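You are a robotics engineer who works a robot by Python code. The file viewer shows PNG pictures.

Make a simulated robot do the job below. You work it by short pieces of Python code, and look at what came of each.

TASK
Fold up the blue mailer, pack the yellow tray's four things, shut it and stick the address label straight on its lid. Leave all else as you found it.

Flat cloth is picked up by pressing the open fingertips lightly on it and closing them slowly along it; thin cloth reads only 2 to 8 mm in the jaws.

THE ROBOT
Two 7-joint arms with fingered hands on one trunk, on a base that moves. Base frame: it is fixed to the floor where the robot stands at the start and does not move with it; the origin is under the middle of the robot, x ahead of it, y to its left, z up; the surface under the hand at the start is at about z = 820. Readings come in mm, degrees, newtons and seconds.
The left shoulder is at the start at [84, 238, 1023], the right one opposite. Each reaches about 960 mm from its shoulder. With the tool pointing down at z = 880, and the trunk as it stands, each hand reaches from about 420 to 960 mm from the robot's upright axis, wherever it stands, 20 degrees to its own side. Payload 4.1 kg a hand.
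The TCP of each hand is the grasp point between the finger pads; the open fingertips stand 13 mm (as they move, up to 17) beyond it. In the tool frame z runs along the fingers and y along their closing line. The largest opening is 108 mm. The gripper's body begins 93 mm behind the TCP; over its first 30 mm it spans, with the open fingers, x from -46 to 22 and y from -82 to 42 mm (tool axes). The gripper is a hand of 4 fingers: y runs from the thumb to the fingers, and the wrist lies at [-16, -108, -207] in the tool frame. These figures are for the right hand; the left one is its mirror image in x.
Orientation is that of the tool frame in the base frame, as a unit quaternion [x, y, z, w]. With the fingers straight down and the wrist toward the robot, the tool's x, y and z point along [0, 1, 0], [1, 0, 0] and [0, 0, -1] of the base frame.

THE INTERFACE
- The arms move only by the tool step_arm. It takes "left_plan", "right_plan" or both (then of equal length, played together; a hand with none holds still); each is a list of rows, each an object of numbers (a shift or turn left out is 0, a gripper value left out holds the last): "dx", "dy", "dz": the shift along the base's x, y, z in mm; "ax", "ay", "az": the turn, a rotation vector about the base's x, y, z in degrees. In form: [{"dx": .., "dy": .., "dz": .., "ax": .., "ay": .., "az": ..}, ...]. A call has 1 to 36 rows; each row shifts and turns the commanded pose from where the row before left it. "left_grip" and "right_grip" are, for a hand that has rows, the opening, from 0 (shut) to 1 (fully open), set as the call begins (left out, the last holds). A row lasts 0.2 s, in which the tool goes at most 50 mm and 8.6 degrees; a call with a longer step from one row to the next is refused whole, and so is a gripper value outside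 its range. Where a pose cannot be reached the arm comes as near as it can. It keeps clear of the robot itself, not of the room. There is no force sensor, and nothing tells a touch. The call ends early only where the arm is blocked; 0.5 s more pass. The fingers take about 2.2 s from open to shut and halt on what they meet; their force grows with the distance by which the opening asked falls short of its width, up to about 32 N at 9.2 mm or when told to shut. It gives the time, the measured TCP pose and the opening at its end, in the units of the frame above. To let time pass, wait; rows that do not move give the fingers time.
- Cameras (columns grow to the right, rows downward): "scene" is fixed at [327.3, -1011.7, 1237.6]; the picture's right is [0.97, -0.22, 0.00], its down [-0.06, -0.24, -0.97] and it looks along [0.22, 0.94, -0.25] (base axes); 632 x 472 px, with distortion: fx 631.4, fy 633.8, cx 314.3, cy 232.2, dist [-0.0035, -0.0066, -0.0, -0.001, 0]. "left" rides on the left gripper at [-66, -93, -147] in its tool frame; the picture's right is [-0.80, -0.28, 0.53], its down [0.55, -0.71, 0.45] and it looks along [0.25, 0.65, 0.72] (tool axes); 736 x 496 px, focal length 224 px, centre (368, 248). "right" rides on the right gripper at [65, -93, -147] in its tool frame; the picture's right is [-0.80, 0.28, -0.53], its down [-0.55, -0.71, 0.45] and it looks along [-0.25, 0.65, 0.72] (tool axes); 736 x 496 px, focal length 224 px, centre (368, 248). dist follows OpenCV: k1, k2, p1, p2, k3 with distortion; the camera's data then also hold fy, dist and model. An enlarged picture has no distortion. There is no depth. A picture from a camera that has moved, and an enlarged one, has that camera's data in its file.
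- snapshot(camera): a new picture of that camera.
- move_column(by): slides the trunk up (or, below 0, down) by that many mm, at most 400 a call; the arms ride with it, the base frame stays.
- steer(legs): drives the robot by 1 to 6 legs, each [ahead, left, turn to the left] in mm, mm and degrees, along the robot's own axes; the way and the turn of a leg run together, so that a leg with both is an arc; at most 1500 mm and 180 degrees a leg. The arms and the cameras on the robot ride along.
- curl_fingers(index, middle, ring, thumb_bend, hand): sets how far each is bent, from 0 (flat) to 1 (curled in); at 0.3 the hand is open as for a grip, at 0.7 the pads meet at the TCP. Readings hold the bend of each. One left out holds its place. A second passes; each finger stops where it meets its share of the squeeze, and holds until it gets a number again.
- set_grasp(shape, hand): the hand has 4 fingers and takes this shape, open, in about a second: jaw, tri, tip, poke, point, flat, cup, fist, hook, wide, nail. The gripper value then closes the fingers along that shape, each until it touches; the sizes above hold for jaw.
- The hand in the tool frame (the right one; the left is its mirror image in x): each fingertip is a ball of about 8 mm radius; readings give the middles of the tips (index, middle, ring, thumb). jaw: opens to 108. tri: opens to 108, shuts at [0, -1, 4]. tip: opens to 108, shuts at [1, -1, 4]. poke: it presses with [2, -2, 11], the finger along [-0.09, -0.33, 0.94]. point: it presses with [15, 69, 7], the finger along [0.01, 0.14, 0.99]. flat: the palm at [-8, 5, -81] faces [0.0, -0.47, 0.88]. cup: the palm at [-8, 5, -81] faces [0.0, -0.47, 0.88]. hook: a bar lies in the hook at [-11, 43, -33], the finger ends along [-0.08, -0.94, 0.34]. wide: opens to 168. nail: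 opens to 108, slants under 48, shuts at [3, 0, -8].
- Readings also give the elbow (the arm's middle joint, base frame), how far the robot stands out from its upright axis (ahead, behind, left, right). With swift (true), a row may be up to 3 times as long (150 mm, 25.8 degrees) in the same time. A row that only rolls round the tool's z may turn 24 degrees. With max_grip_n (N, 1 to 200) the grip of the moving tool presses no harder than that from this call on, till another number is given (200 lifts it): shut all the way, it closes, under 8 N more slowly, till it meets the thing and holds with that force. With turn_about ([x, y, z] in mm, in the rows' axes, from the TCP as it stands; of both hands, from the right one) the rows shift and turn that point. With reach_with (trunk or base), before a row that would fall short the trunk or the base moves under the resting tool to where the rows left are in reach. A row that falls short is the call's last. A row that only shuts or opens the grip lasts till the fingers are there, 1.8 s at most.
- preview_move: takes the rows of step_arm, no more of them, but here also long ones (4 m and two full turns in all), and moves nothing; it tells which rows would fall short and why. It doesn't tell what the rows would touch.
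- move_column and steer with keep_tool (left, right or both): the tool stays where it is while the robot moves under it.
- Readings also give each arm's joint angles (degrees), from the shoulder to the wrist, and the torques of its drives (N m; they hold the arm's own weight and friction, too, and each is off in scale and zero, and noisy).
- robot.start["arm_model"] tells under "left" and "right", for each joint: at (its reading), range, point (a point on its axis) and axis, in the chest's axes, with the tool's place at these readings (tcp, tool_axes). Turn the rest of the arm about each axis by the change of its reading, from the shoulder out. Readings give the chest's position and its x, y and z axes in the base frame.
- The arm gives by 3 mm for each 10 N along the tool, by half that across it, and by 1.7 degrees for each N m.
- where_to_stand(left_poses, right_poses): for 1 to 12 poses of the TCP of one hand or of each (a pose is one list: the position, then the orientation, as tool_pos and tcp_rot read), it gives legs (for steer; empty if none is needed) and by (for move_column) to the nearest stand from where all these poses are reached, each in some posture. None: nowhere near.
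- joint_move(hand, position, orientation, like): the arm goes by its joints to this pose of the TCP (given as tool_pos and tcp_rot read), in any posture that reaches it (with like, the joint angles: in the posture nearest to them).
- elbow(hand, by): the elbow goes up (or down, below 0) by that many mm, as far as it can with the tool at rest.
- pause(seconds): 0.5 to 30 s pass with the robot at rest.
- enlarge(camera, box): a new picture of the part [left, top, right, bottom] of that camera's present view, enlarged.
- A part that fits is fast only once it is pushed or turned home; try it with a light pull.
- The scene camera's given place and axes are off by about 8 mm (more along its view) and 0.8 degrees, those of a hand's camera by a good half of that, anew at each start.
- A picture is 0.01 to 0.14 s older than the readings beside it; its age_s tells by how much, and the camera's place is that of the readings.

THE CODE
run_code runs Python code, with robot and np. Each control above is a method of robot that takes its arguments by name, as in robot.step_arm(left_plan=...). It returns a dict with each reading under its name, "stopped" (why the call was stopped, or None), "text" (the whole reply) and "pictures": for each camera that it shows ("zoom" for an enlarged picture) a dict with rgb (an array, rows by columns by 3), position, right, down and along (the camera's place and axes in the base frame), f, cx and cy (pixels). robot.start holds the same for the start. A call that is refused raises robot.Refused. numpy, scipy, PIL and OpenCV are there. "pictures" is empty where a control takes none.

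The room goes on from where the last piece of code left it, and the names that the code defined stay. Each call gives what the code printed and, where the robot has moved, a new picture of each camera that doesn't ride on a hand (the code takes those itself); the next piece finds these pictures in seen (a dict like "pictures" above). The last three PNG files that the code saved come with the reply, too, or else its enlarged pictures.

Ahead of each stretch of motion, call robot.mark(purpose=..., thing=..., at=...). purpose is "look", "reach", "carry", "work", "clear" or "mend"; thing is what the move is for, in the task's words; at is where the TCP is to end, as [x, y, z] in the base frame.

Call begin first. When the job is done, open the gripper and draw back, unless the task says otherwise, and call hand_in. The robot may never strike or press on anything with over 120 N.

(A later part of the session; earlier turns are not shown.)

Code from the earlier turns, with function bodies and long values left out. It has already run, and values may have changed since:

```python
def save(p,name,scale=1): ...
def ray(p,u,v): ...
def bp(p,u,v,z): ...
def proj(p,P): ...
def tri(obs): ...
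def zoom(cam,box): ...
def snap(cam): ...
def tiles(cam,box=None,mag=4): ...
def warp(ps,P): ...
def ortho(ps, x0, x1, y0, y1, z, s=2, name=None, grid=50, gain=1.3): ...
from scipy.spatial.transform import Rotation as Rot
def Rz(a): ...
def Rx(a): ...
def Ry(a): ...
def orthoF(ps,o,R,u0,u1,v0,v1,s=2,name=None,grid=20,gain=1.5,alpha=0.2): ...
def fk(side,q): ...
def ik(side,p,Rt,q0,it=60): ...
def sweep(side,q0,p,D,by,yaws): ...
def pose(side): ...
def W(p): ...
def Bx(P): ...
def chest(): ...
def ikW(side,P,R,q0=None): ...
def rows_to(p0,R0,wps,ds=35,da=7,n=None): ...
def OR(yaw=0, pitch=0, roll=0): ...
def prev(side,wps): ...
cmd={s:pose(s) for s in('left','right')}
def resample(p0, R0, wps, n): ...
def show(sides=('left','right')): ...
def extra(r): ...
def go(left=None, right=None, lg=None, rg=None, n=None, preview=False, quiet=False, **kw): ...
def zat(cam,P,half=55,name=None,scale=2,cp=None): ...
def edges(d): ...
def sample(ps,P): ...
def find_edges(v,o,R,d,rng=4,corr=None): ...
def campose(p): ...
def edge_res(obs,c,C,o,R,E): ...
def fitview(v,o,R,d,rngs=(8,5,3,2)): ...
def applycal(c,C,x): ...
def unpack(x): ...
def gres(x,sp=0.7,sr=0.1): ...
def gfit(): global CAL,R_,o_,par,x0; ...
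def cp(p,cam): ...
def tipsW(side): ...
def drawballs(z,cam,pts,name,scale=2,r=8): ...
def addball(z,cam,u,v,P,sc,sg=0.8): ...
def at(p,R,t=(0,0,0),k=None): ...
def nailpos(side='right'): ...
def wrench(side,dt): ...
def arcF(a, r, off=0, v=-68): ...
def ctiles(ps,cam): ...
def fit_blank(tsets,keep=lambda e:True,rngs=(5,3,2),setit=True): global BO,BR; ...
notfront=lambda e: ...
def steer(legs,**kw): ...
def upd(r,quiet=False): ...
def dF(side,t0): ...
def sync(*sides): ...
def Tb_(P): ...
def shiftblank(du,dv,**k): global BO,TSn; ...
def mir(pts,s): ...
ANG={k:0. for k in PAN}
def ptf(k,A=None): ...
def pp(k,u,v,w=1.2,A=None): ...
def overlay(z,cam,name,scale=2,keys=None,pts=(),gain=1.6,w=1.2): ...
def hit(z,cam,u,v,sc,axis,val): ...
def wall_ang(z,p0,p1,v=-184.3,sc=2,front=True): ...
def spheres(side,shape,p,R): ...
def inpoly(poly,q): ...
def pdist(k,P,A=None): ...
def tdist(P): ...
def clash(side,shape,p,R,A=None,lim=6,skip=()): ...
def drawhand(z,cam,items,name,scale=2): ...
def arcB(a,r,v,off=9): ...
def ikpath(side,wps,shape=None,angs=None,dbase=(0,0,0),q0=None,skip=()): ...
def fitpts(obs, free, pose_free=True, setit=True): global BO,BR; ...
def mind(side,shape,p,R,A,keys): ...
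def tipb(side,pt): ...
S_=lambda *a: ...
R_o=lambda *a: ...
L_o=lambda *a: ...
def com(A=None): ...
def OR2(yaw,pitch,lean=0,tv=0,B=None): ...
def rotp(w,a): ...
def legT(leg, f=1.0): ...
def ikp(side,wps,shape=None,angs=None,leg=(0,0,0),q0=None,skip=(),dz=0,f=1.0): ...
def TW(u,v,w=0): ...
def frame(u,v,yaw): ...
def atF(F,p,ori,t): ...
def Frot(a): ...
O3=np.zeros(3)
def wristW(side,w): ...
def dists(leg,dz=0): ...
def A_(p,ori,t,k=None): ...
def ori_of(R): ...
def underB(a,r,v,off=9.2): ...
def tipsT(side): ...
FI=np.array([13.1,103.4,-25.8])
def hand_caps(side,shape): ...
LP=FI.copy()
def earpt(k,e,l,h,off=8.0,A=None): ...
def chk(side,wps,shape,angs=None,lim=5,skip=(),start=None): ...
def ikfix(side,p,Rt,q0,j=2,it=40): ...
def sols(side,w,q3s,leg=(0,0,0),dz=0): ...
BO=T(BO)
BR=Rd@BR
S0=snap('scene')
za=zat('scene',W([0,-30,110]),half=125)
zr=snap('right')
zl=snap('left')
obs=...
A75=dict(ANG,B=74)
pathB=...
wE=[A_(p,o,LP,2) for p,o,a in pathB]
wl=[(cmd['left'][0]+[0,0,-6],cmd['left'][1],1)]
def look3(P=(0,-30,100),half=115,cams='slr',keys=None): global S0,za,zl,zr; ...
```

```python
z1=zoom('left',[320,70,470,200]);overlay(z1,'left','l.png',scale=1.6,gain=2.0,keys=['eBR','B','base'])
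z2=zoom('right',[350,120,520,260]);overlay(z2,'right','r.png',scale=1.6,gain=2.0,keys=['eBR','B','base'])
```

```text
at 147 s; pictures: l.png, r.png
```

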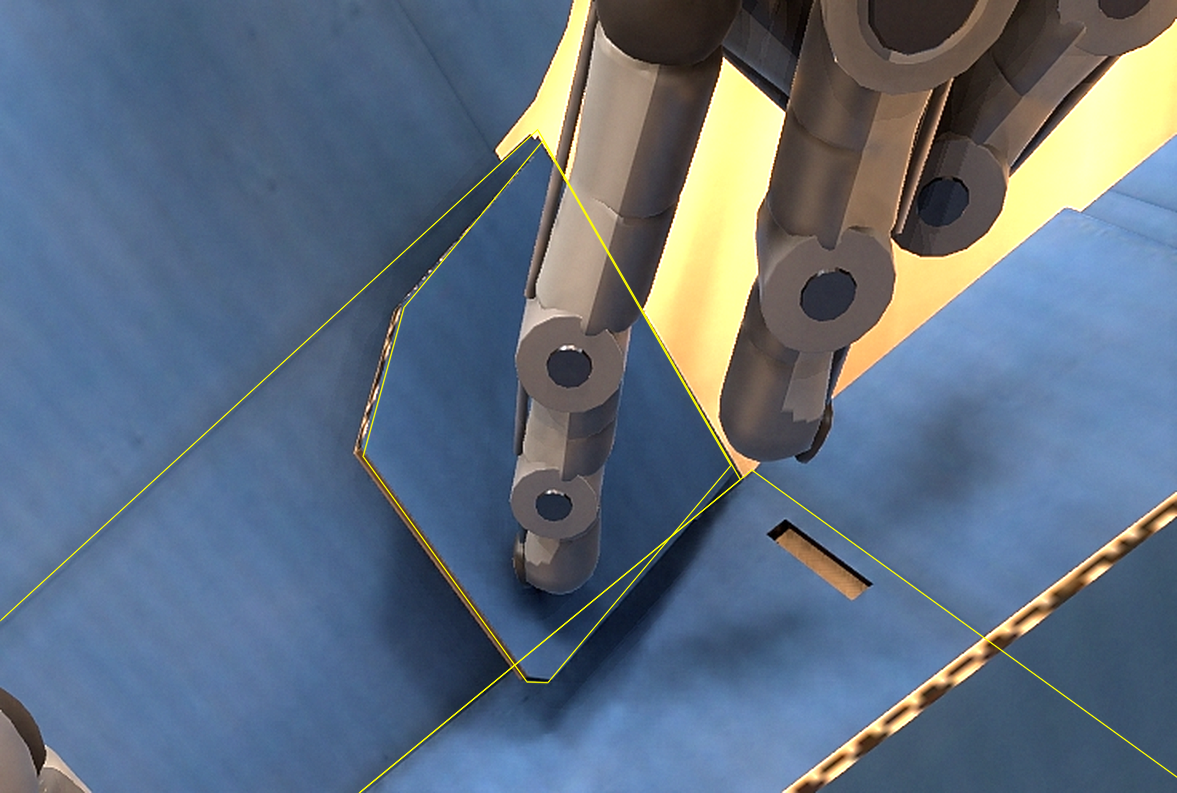

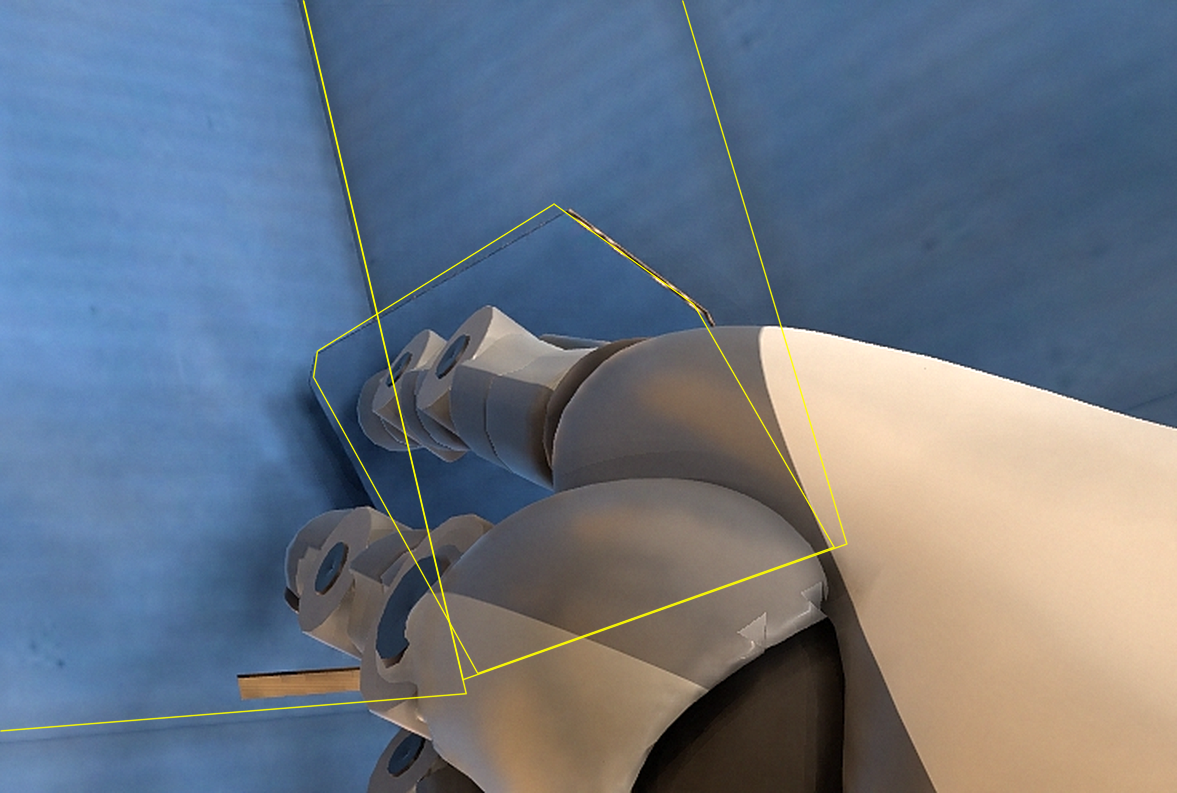

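```python
Z1=lambda *a:(z1,'left',1.6)+a
Z2=lambda *a:(z2,'right',1.6)+a
obs=[Z1(358,455,'eBR',135.2,-184.3,1.2),Z1(397,308,'eBR',147.8,-159.3,1.2),Z1(526,680,'eBR',83.5,-184.3,1.2),Z2(570,211,'eBR',135.2,-184.3,1.2),Z2(712,318,'eBR',147.8,-159.3,1.2),S_(1081,208,'lid',302,105,1.2),S_(827,257,'lid',302,-105,1.2),S_(1069,490,'eBL',135.2,184.3,1.2),S_(717,346,'dR',271.8,-171.9,1.2),S_(186,753,'IR',-70.5,-273.8,1.2),S_(440,798,'IR',70.5,-273.8,1.2),S_(1106,550,'IL',70.5,273.8,1.2)]
fitpts(obs,['B','lid','eBR','eBL','dR'])
A75=dict(ANG,B=72,F=88.7)
sync('right')
pathB=[(earpt('eBR',e,l,h,o,A75),(y,p,ln),{'eBR':max(e,75),'B':70},k) for e,l,h,o,y,p,ln,k in [(125,55,24,7,54,-14,0,2),(98,55,23,8,60,-12,0,2),(66,55,27,10,70,-8,0,2)]]
pathT=[([-20,-180,72],(84,-2,0),{},2),([-62,-196,82],(92,3,0),{},1),([-105,-192,80],(95,4,0),{},2),(earpt('eFR',-12.5,55,48,16,A75),(93,2,0),{},2)]
allp=pathB+pathT
wE=[A_(p,o,LP,k) for p,o,a,k in allp]
chk('right',wE,'long',[a for p,o,a,k in allp],lim=7)
r=go(right=wE,preview=True)
```

```text
shift [ 1.1 -1.3 -0. ] {'B': 71.5, 'lid': -3.4, 'eBR': 152.3, 'eBL': -5.7, 'dR': -1.2} res [0.5 0.6 0.7 0.3 0.9 1.  0.8 0.4 0.8 0.4 0.9 0.6]
0 [ -16 -182   39] wr 485 index/eBR:-2
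1 [ -12 -213   37] wr 449 index/eBR:-2
2 [  17 -249   30] wr 410 index/eBR:-0
3 [ -18 -285   50] wr 348 
4 [ -45 -297   51] wr 322 
5 [ -83 -292   47] wr 321 
6 [ -88 -264   19] wr 360 index/eFR:2
every row is in reach
right fingertips at the last pose, as now bent (base frame): [[243.0, 621.0, 869.0], [192.0, 517.0, 901.0], [204.0, 505.0, 907.0], [211.0, 581.0, 871.0]]
at 147 s; pictures: scene
```

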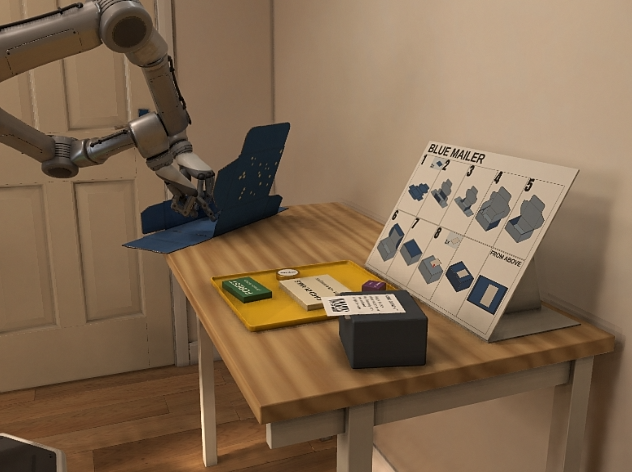

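```python
allp[-2]=([-112,-194,78],(95,4,0),{},2);allp[-1]=(earpt('eFR',-12.5,55,48,18,A75),(93,2,0),{},2)
wE=[A_(p,o,LP,k) for p,o,a,k in allp]
robot.mark(purpose='reach',thing='blue mailer: front right ear',at=list(wE[-1][0]))
go(right=wE)
ANG.update(eBR=90)
look3()
```

```text
Traceback (most recent call last):
  File "code111", line 4, in <module>
    go(right=wE)
    ~~^^^^^^^^^^
  File "code14", line 39, in go
    r=upd(robot.step_arm(**args,**kw))
          ~~~~~~~~~~~~~~^^^^^^^^^^^^^
Refused: row 9 steps farther than a row can; nothing moved
at 147 s; pictures: scene
```

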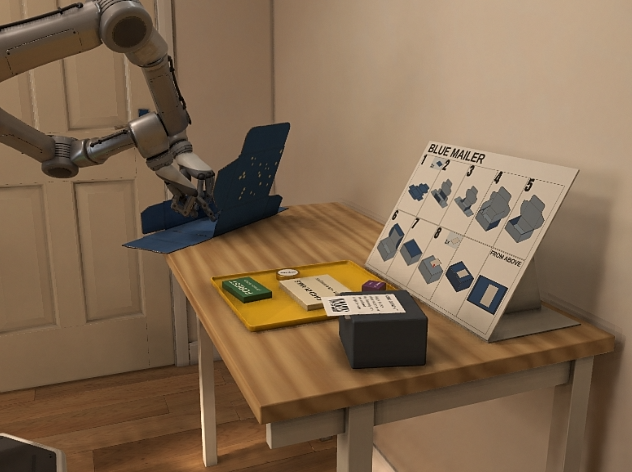

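```python
def fixrows(side,wps):
    p0,R0=cmd[side];out=[]
    for w in wps:
        need=int(np.ceil(max(np.linalg.norm(w[0]-p0)/46,np.degrees(Rot.from_matrix(w[1]@R0.T).magnitude())/8.2,1)))
        out.append((w[0],w[1],max(need,w[2] if len(w)>2 else 1)));p0,R0=w[0],w[1]
    return out
wE=fixrows('right',wE)
go(right=wE)
ANG.update(eBR=90)
look3()
```

```text
>> right joints allow a turn about the tool's z of: [320.0, -130.0]
right box [ -88.2 -263.3   17.8] err [ 1.4  0.6 -1.3] [ 0.1 -0.   0.3] w 36.0 q [106, 29, -112, 125, -148, 49, -73]
   tips [[-106.8, -161.2, 47.8], [-77.1, -272.5, 79.6], [-60.7, -274.0, 85.5], [-105.1, -212.7, 49.5]]
at 151 s; pictures: scene, a.png, r.png, l.png
```

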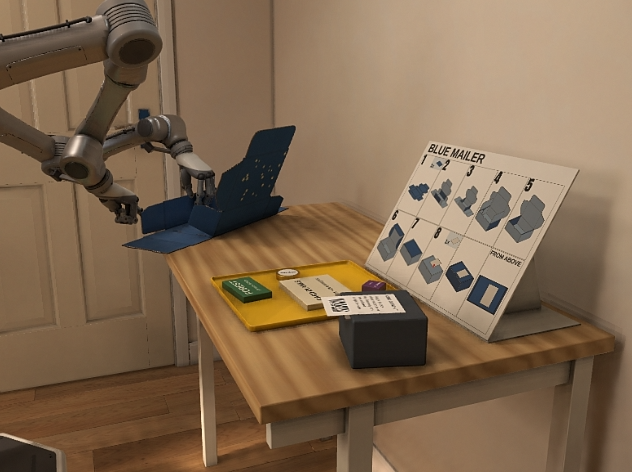

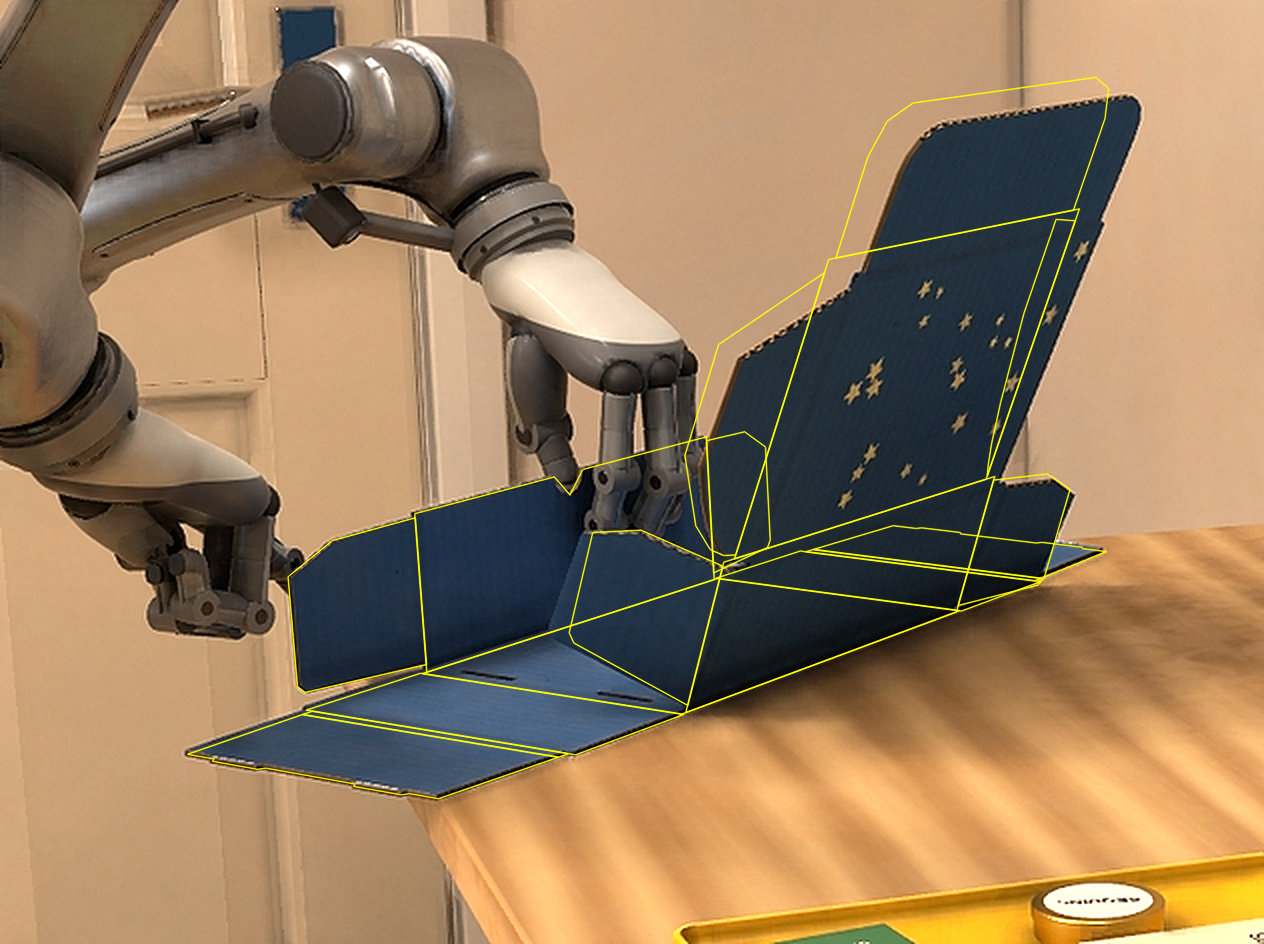

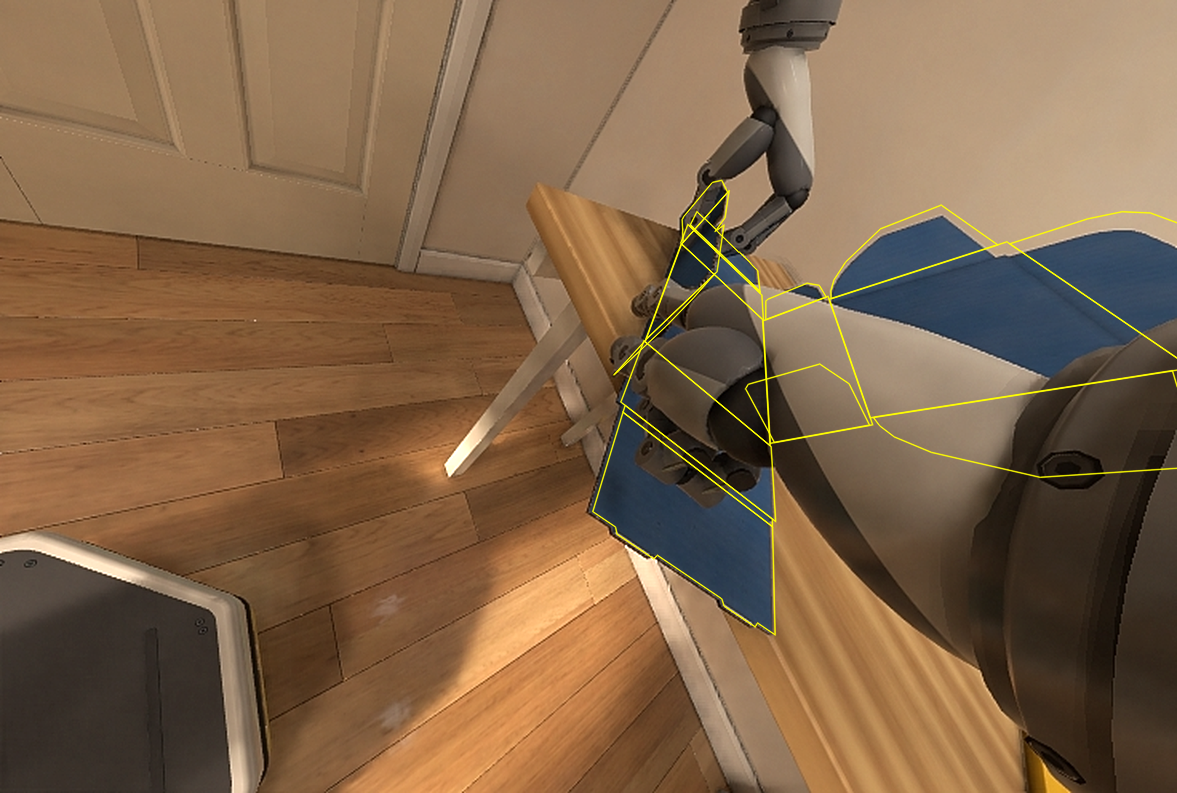

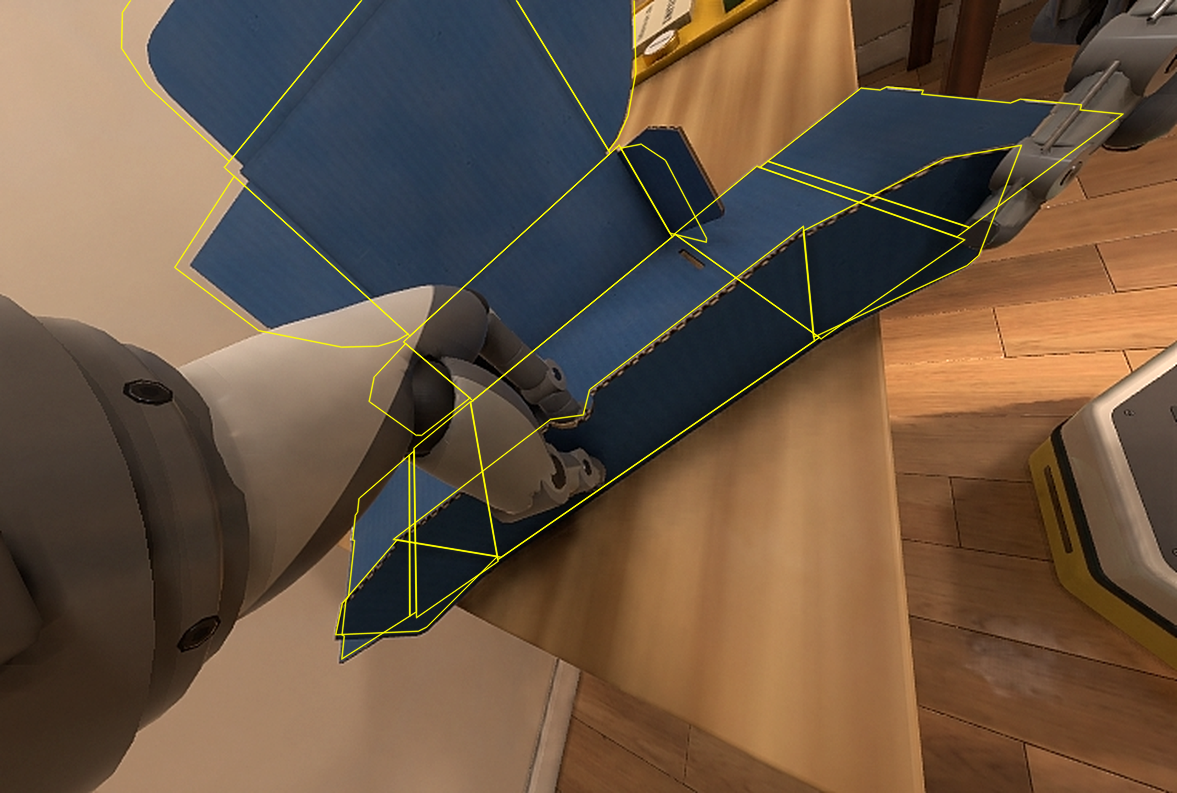

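```python
obs=[L_o(681,128,'eBR',135.2,-184.3,1.2),L_o(651,127,'eBR',147.8,-159.3,1.2),L_o(724,209,'eBR',83.5,-184.3,1.2),S_(585,533,'eBR',135.2,-184.3,1.2),S_(549,630,'eBR',83.5,-184.3,1.2),S_(1103,223,'lid',302,105,1.2),S_(853,272,'lid',302,-105,1.2),S_(1075,495,'eBL',135.2,184.3,1.2),S_(741,358,'dR',271.8,-171.9,1.2),S_(186,753,'IR',-70.5,-273.8,1.2),S_(440,798,'IR',70.5,-273.8,1.2),S_(1106,550,'IL',70.5,273.8,1.2),L_o(190,264,'dL',271.8,171.9,1.2),L_o(241,166,'lid',302,105,1.2),R_o(941,216,'dL',271.8,171.9,1.2),L_o(808,232,'F',-153,-113,1.2),L_o(339,637,'eFL',-135.2,184.3,1.2),R_o(775,634,'IR',70.5,-273.8,1.2)]
fitpts(obs,['B','lid','eBR','eBL','dR','dL','F'])
```

```text
shift [-0.3 -0.   0. ] {'B': 65.9, 'lid': -0.5, 'eBR': 75.4, 'eBL': -4.7, 'dR': -1.2, 'dL': 32.7, 'F': 87.0} res [0.2 0.9 0.2 0.7 1.1 0.9 0.6 0.5 0.  0.3 1.1 0.6 0.3 1.8 1.6 0.9 1.2 0.3]
at 151 s; pictures: none, as the robot has not moved
```

```python
A75=dict(ANG,F=88)
sync('right')
pathF=[(earpt('eFR',e,l,h,o,A75),(y,p,ln),{'eFR':e},k) for e,l,h,o,y,p,ln,k in [(5,55,44,8,92,0,0,2),(35,55,38,8,90,-4,0,2),(65,55,33,8,90,-8,0,2),(95,55,30,8,90,-12,0,2),(122,55,30,7,90,-14,2,2),(146,55,30,7,90,-15,4,2),(168,54,30,6,90,-15,6,2)]]
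wE=fixrows('right',[A_(p,o,LP,k) for p,o,a,k in pathF])
chk('right',wE,'long',[a for p,o,a,k in pathF],lim=7)
r=go(right=wE,preview=True)
if 'every row is in reach' in r['text']:
    robot.mark(purpose='work',thing='blue mailer: fold the front right ear in',at=list(wE[-1][0]))
    go(right=wE);ANG['eFR']=166
    print(tipb('right',FI))
    look3(cams='sl')
    z1=zat('right',W([-65,-75,40]),half=110);overlay(z1,'right','r.png',scale=1.6,gain=1.8,keys=['eFR','F','base'])
```

```text
0 [ -66 -271   19] wr 362 index/eFR:-3
1 [ -41 -268   21] wr 378 index/eFR:-2
2 [ -18 -250   25] wr 410 index/eFR:-2
3 [  -9 -224   29] wr 449 index/eFR:-1
4 [ -13 -197   32] wr 481 index/eFR:-2
5 [ -27 -178   33] wr 501 index/eFR:-2
6 [ -46 -168   32] wr 509 index/eFR:-2
every row is in reach
right fingertips at the last pose, as now bent (base frame): [[344.0, 667.0, 854.0], [302.0, 573.0, 914.0], [314.0, 561.0, 919.0], [313.0, 630.0, 870.0]]
  >> right joints allow a turn about the tool's z of: [120.0, -10.0]
right box [ -46.4 -167.7   33.6] err [-0.5  0.3  1.3] [-0.1  0.  -0.5] w 35.6 q [92, 32, -97, 90, -94, 45, -138]
   tips [[-57.1, -60.6, 33.1], [-29.3, -159.1, 94.1], [-12.4, -159.8, 98.7], [-58.2, -109.0, 50.1]]
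[-58.6 -61.   33. ]
at 155 s; pictures: scene, a.png, l.png, r.png
```

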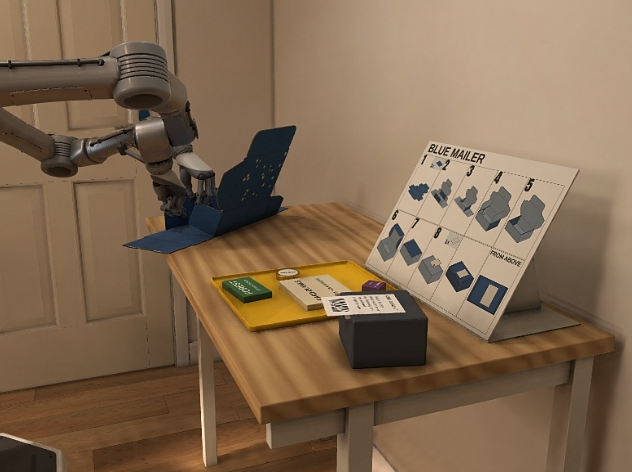

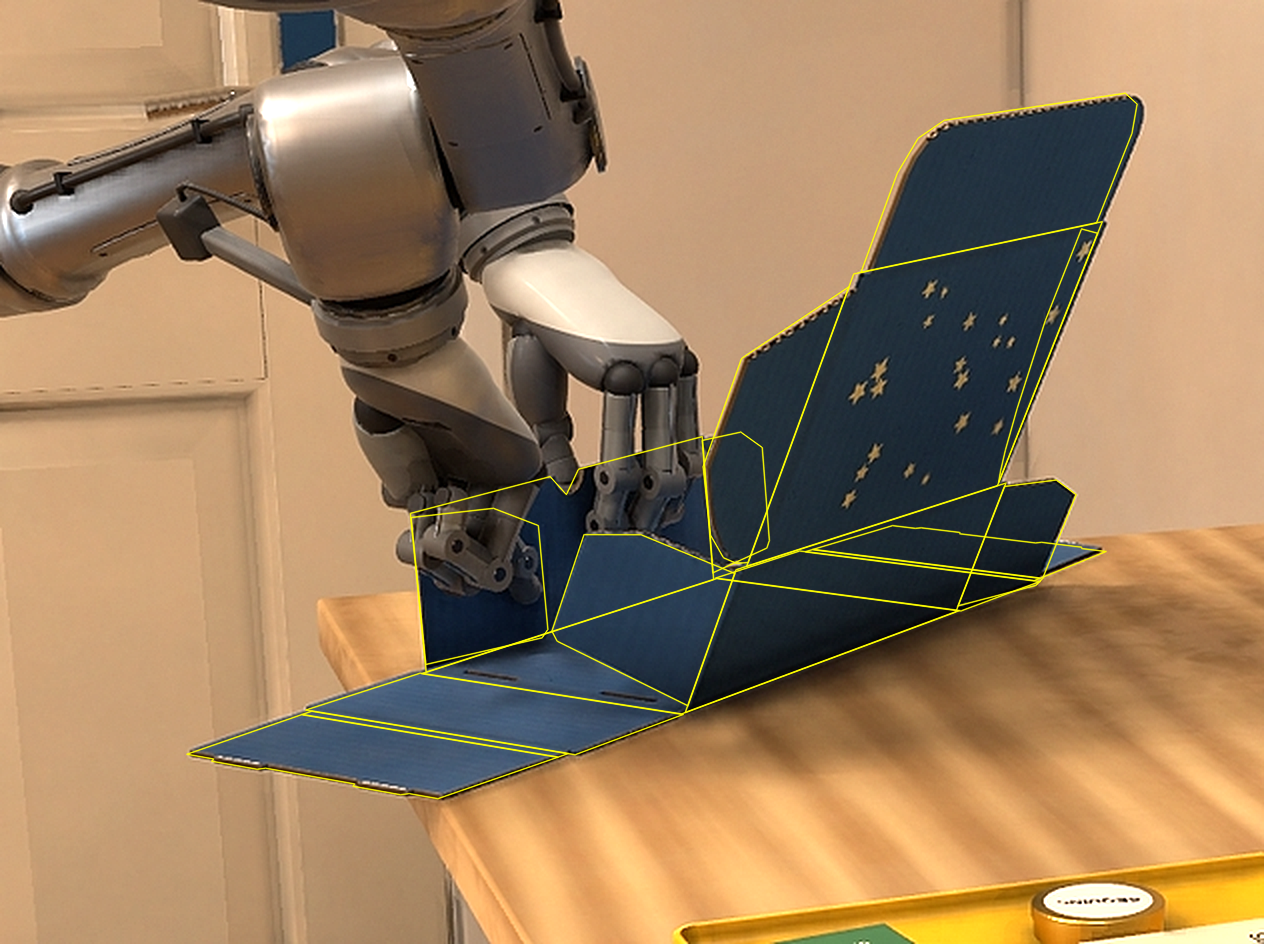

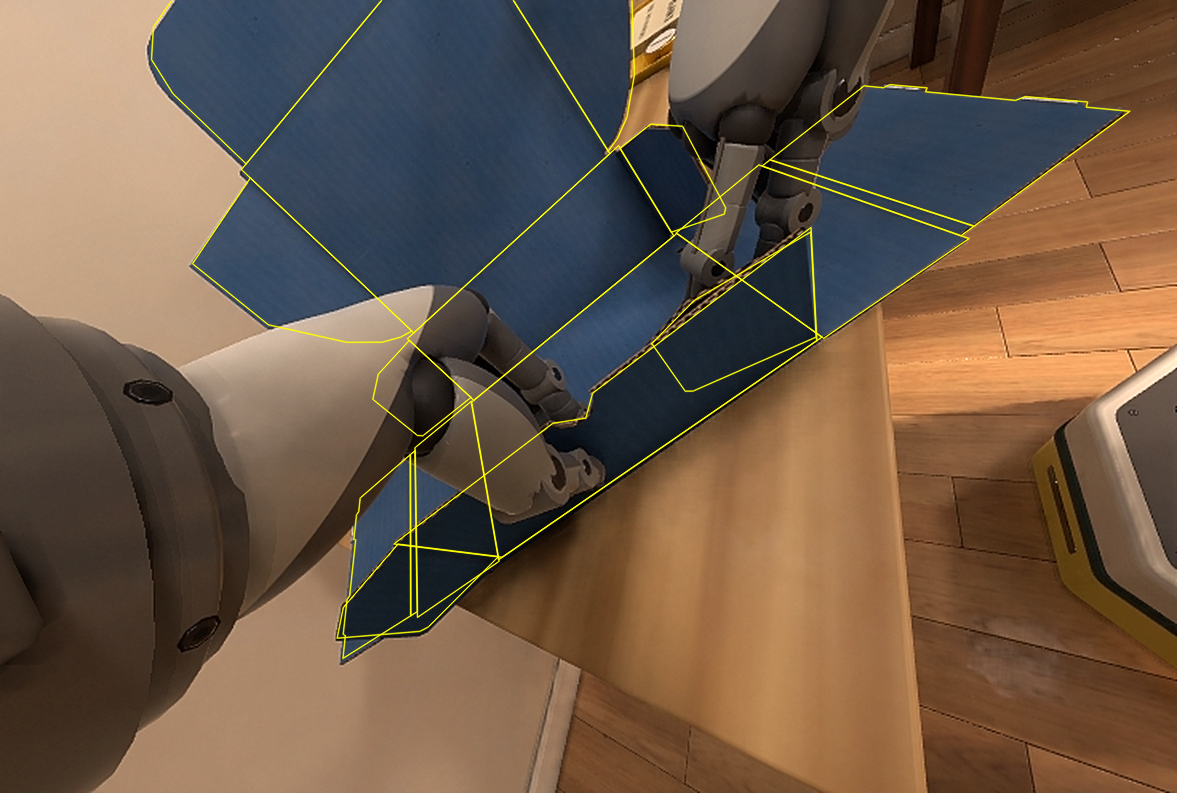

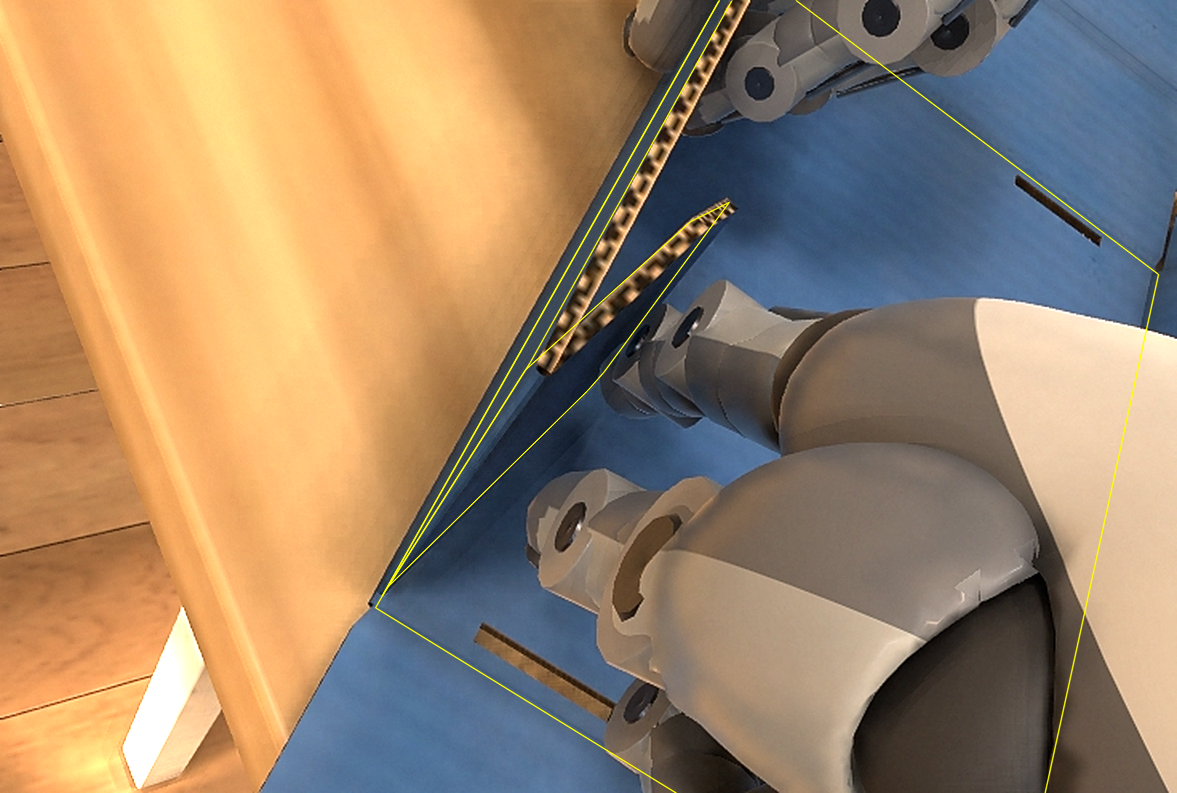

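```python
pathF=[(earpt('eFR',e,l,h,o,A75),(y,p,ln),{'eFR':max(e,88)},k) for e,l,h,o,y,p,ln,k in [(140,55,30,7,90,-15,4,2),(108,55,30,8,90,-12,0,2),(70,55,36,10,90,-6,0,3)]]
wE=fixrows('right',[A_(p,o,LP,k) for p,o,a,k in pathF])
chk('right',wE,'long',[a for p,o,a,k in pathF],lim=7)
robot.mark(purpose='clear',thing='blue mailer: front right ear',at=list(wE[-1][0]))
go(right=wE);ANG['eFR']=90
look3(cams='sl')
z1=zat('right',W([-20,-105,40]),half=150);overlay(z1,'right','r.png',scale=1.6,gain=1.8,keys=['eFR','F','base','eBR','B'])
```

```text
0 [ -23 -182   34] wr 498 index/eFR:-4
1 [  -9 -211   29] wr 460 index/eFR:-2
2 [ -17 -248   24] wr 407 index/eFR:2
  >> right joints allow a turn about the tool's z of: [320.0, -20.0]
right box [ -15.7 -249.    25.7] err [ 0.9 -1.3  1.7] [-0.1  0.2 -0.4] w 35.4 q [92, 43, -99, 113, -123, 47, -114]
   tips [[-26.7, -142.5, 42.0], [-4.9, -250.1, 88.2], [11.4, -251.7, 94.4], [-29.3, -193.5, 49.8]]
at 157 s; pictures: scene, a.png, l.png, r.png
```

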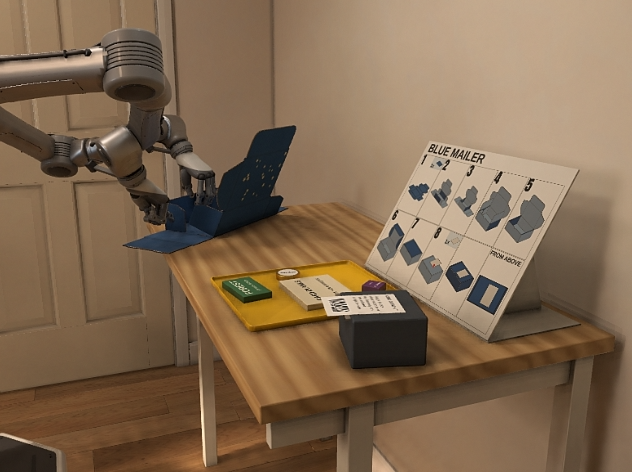

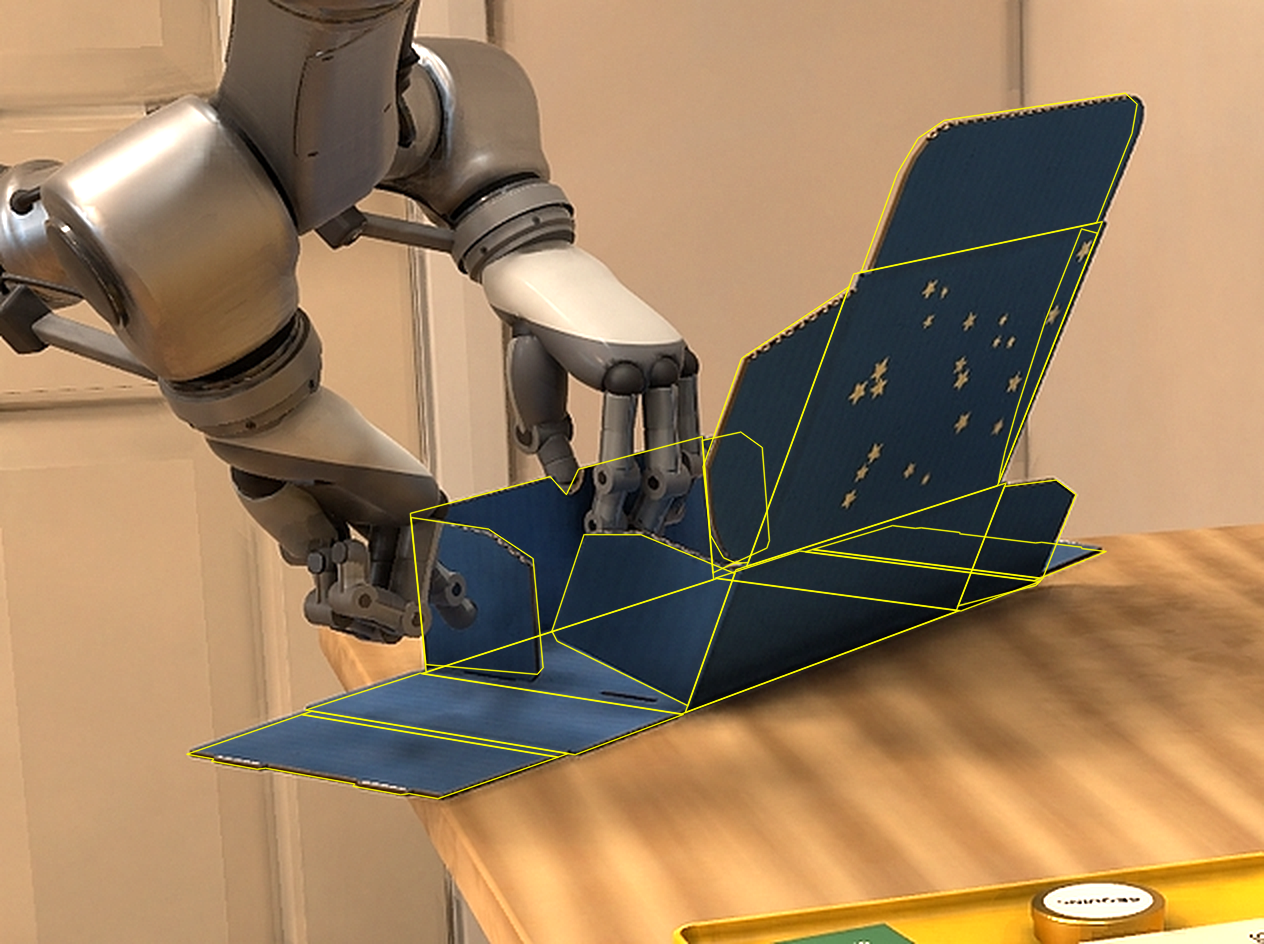

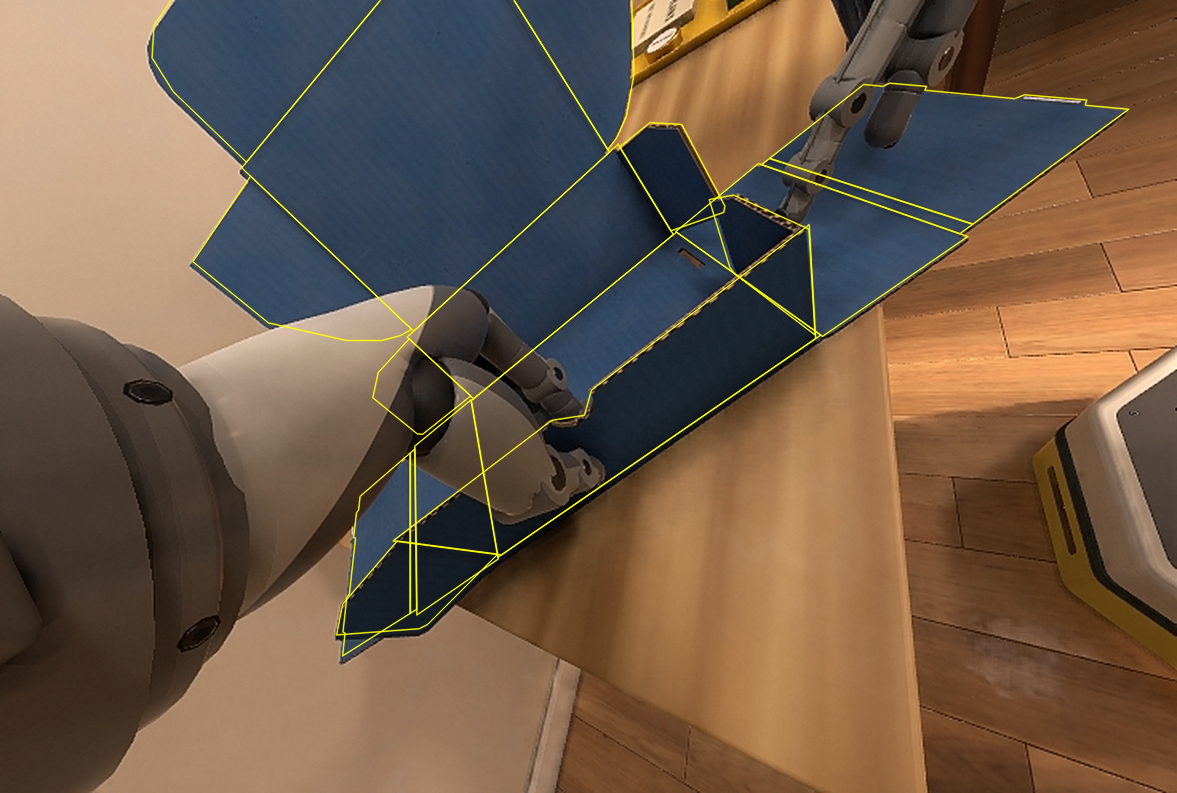

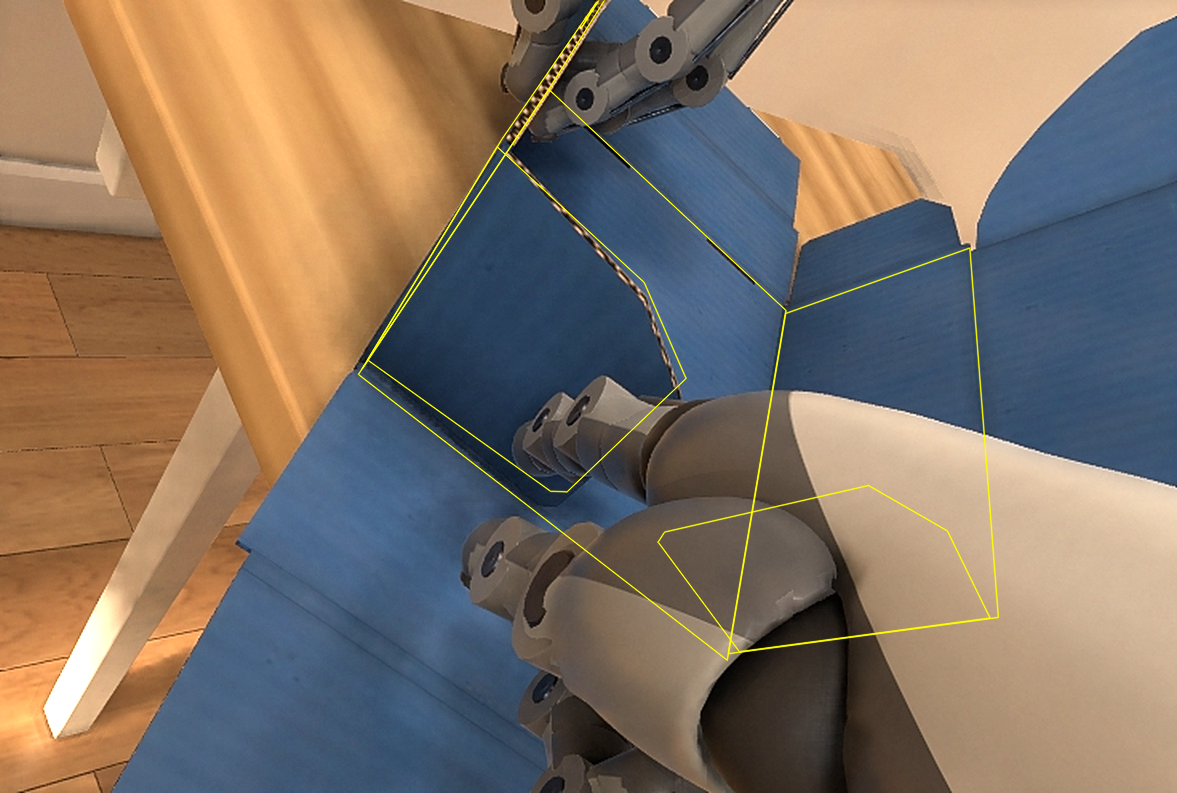

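```python
Z1=lambda *a:(z1,'right',1.6)+a
z2=zat('left',W([-30,-113,50]),half=70);overlay(z2,'left','l.png',scale=1.6,gain=1.8,keys=['eFR','F','base','eBR','B'])
z3=zat('scene',W([0,-113,40]),half=40);overlay(z3,'scene','a.png',scale=2,gain=2.2,keys=['eFR','F','base','eBR','B'])
```

```text
at 157 s; pictures: l.png, a.png
```

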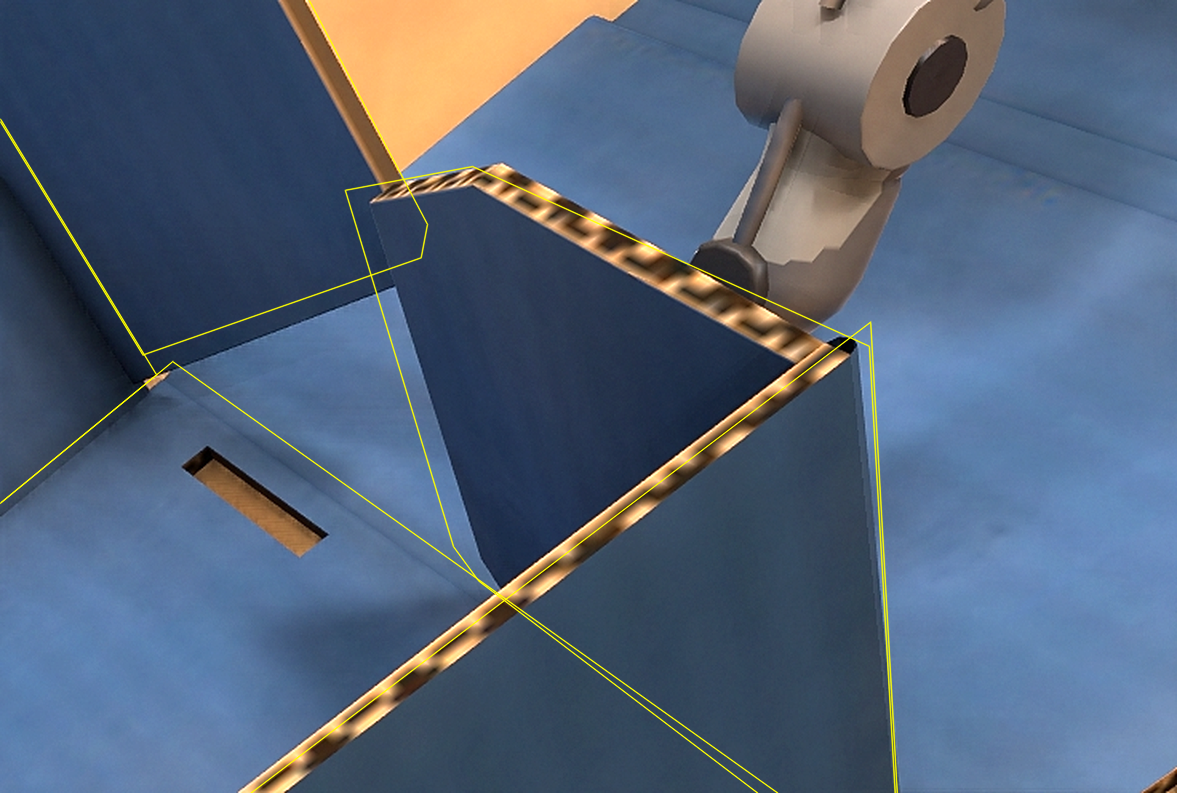

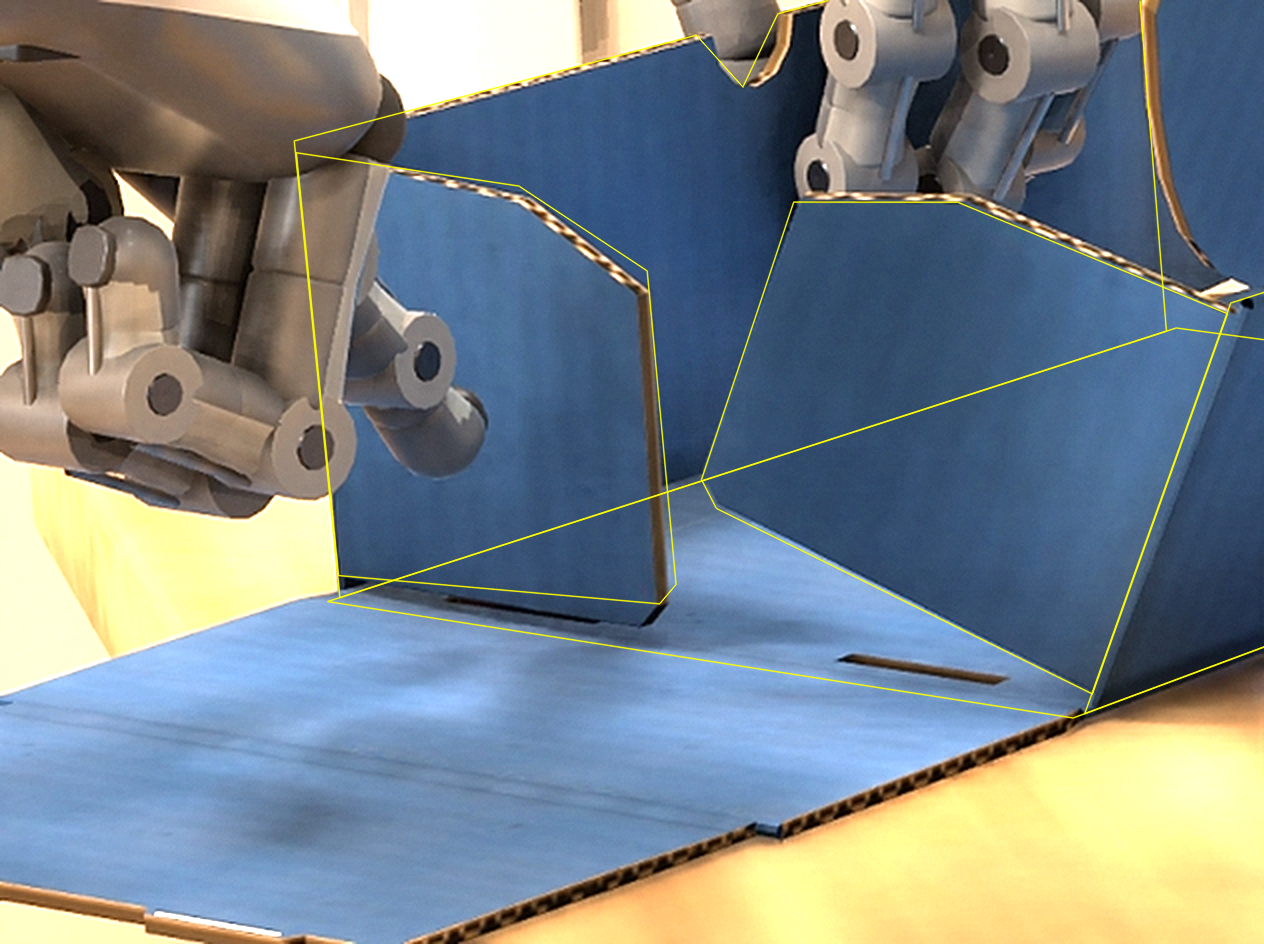

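```python
Z2=lambda *a:(z2,'left',1.6)+a
Z3=lambda *a:(z3,'scene',2.0)+a
obs=[Z2(372,202,'eFR',-135.2,-184.3,2.4),Z2(486,175,'eFR',-147.8,-159.3,1.2),Z2(481,559,'eFR',-83.5,-184.3,2.4),Z2(182,467,'base',55,-106.7,2.4),Z2(327,535,'base',25,-111.3,2.4),
Z3(642,291,'eFR',-135.2,-184.3,1.2),Z3(519,198,'eFR',-147.8,-159.3,1.2),Z3(660,603,'eFR',-83.5,-184.3,1.2),Z3(797,197,'eBR',135.2,-184.3,1.2),Z3(965,198,'eBR',147.8,-159.3,1.2),Z3(1007,679,'base',55,-106.7,2.4),Z3(838,659,'base',25,-111.3,2.4),Z3(714,36,'F',-153,-11,1.2),
Z1(641,295,'eFR',-147.8,-159.3,1.2),Z1(236,544,'SR',-77.5,-193,2.4),Z1(508,145,'F',-153,-113,1.2)]
fitpts(obs,['F','eFR','B','eBR'])
print(pp('eFR',-80,-180.5,0).round(1),pp('eBR',80,-180.5,0).round(1),pp('eBR',147.8,-159.3).round(1),pp('eBR',135.2,-184.3).round(1))
```

```text
shift [-1.7  2.1  0.3] {'F': 89.3, 'eFR': 85.8, 'B': 65.4, 'eBR': 74.9} res [0.6 0.5 0.3 0.4 0.8 0.3 0.4 0.4 0.3 0.2 0.6 0.4 0.8 0.3 1.3 0.5]
[  -8.9 -119.     5.7] [  18.7 -131.6   31.6] [  65.2 -124.9   84.9] [  38.  -131.4   83.5]
at 157 s; pictures: none, as the robot has not moved
```

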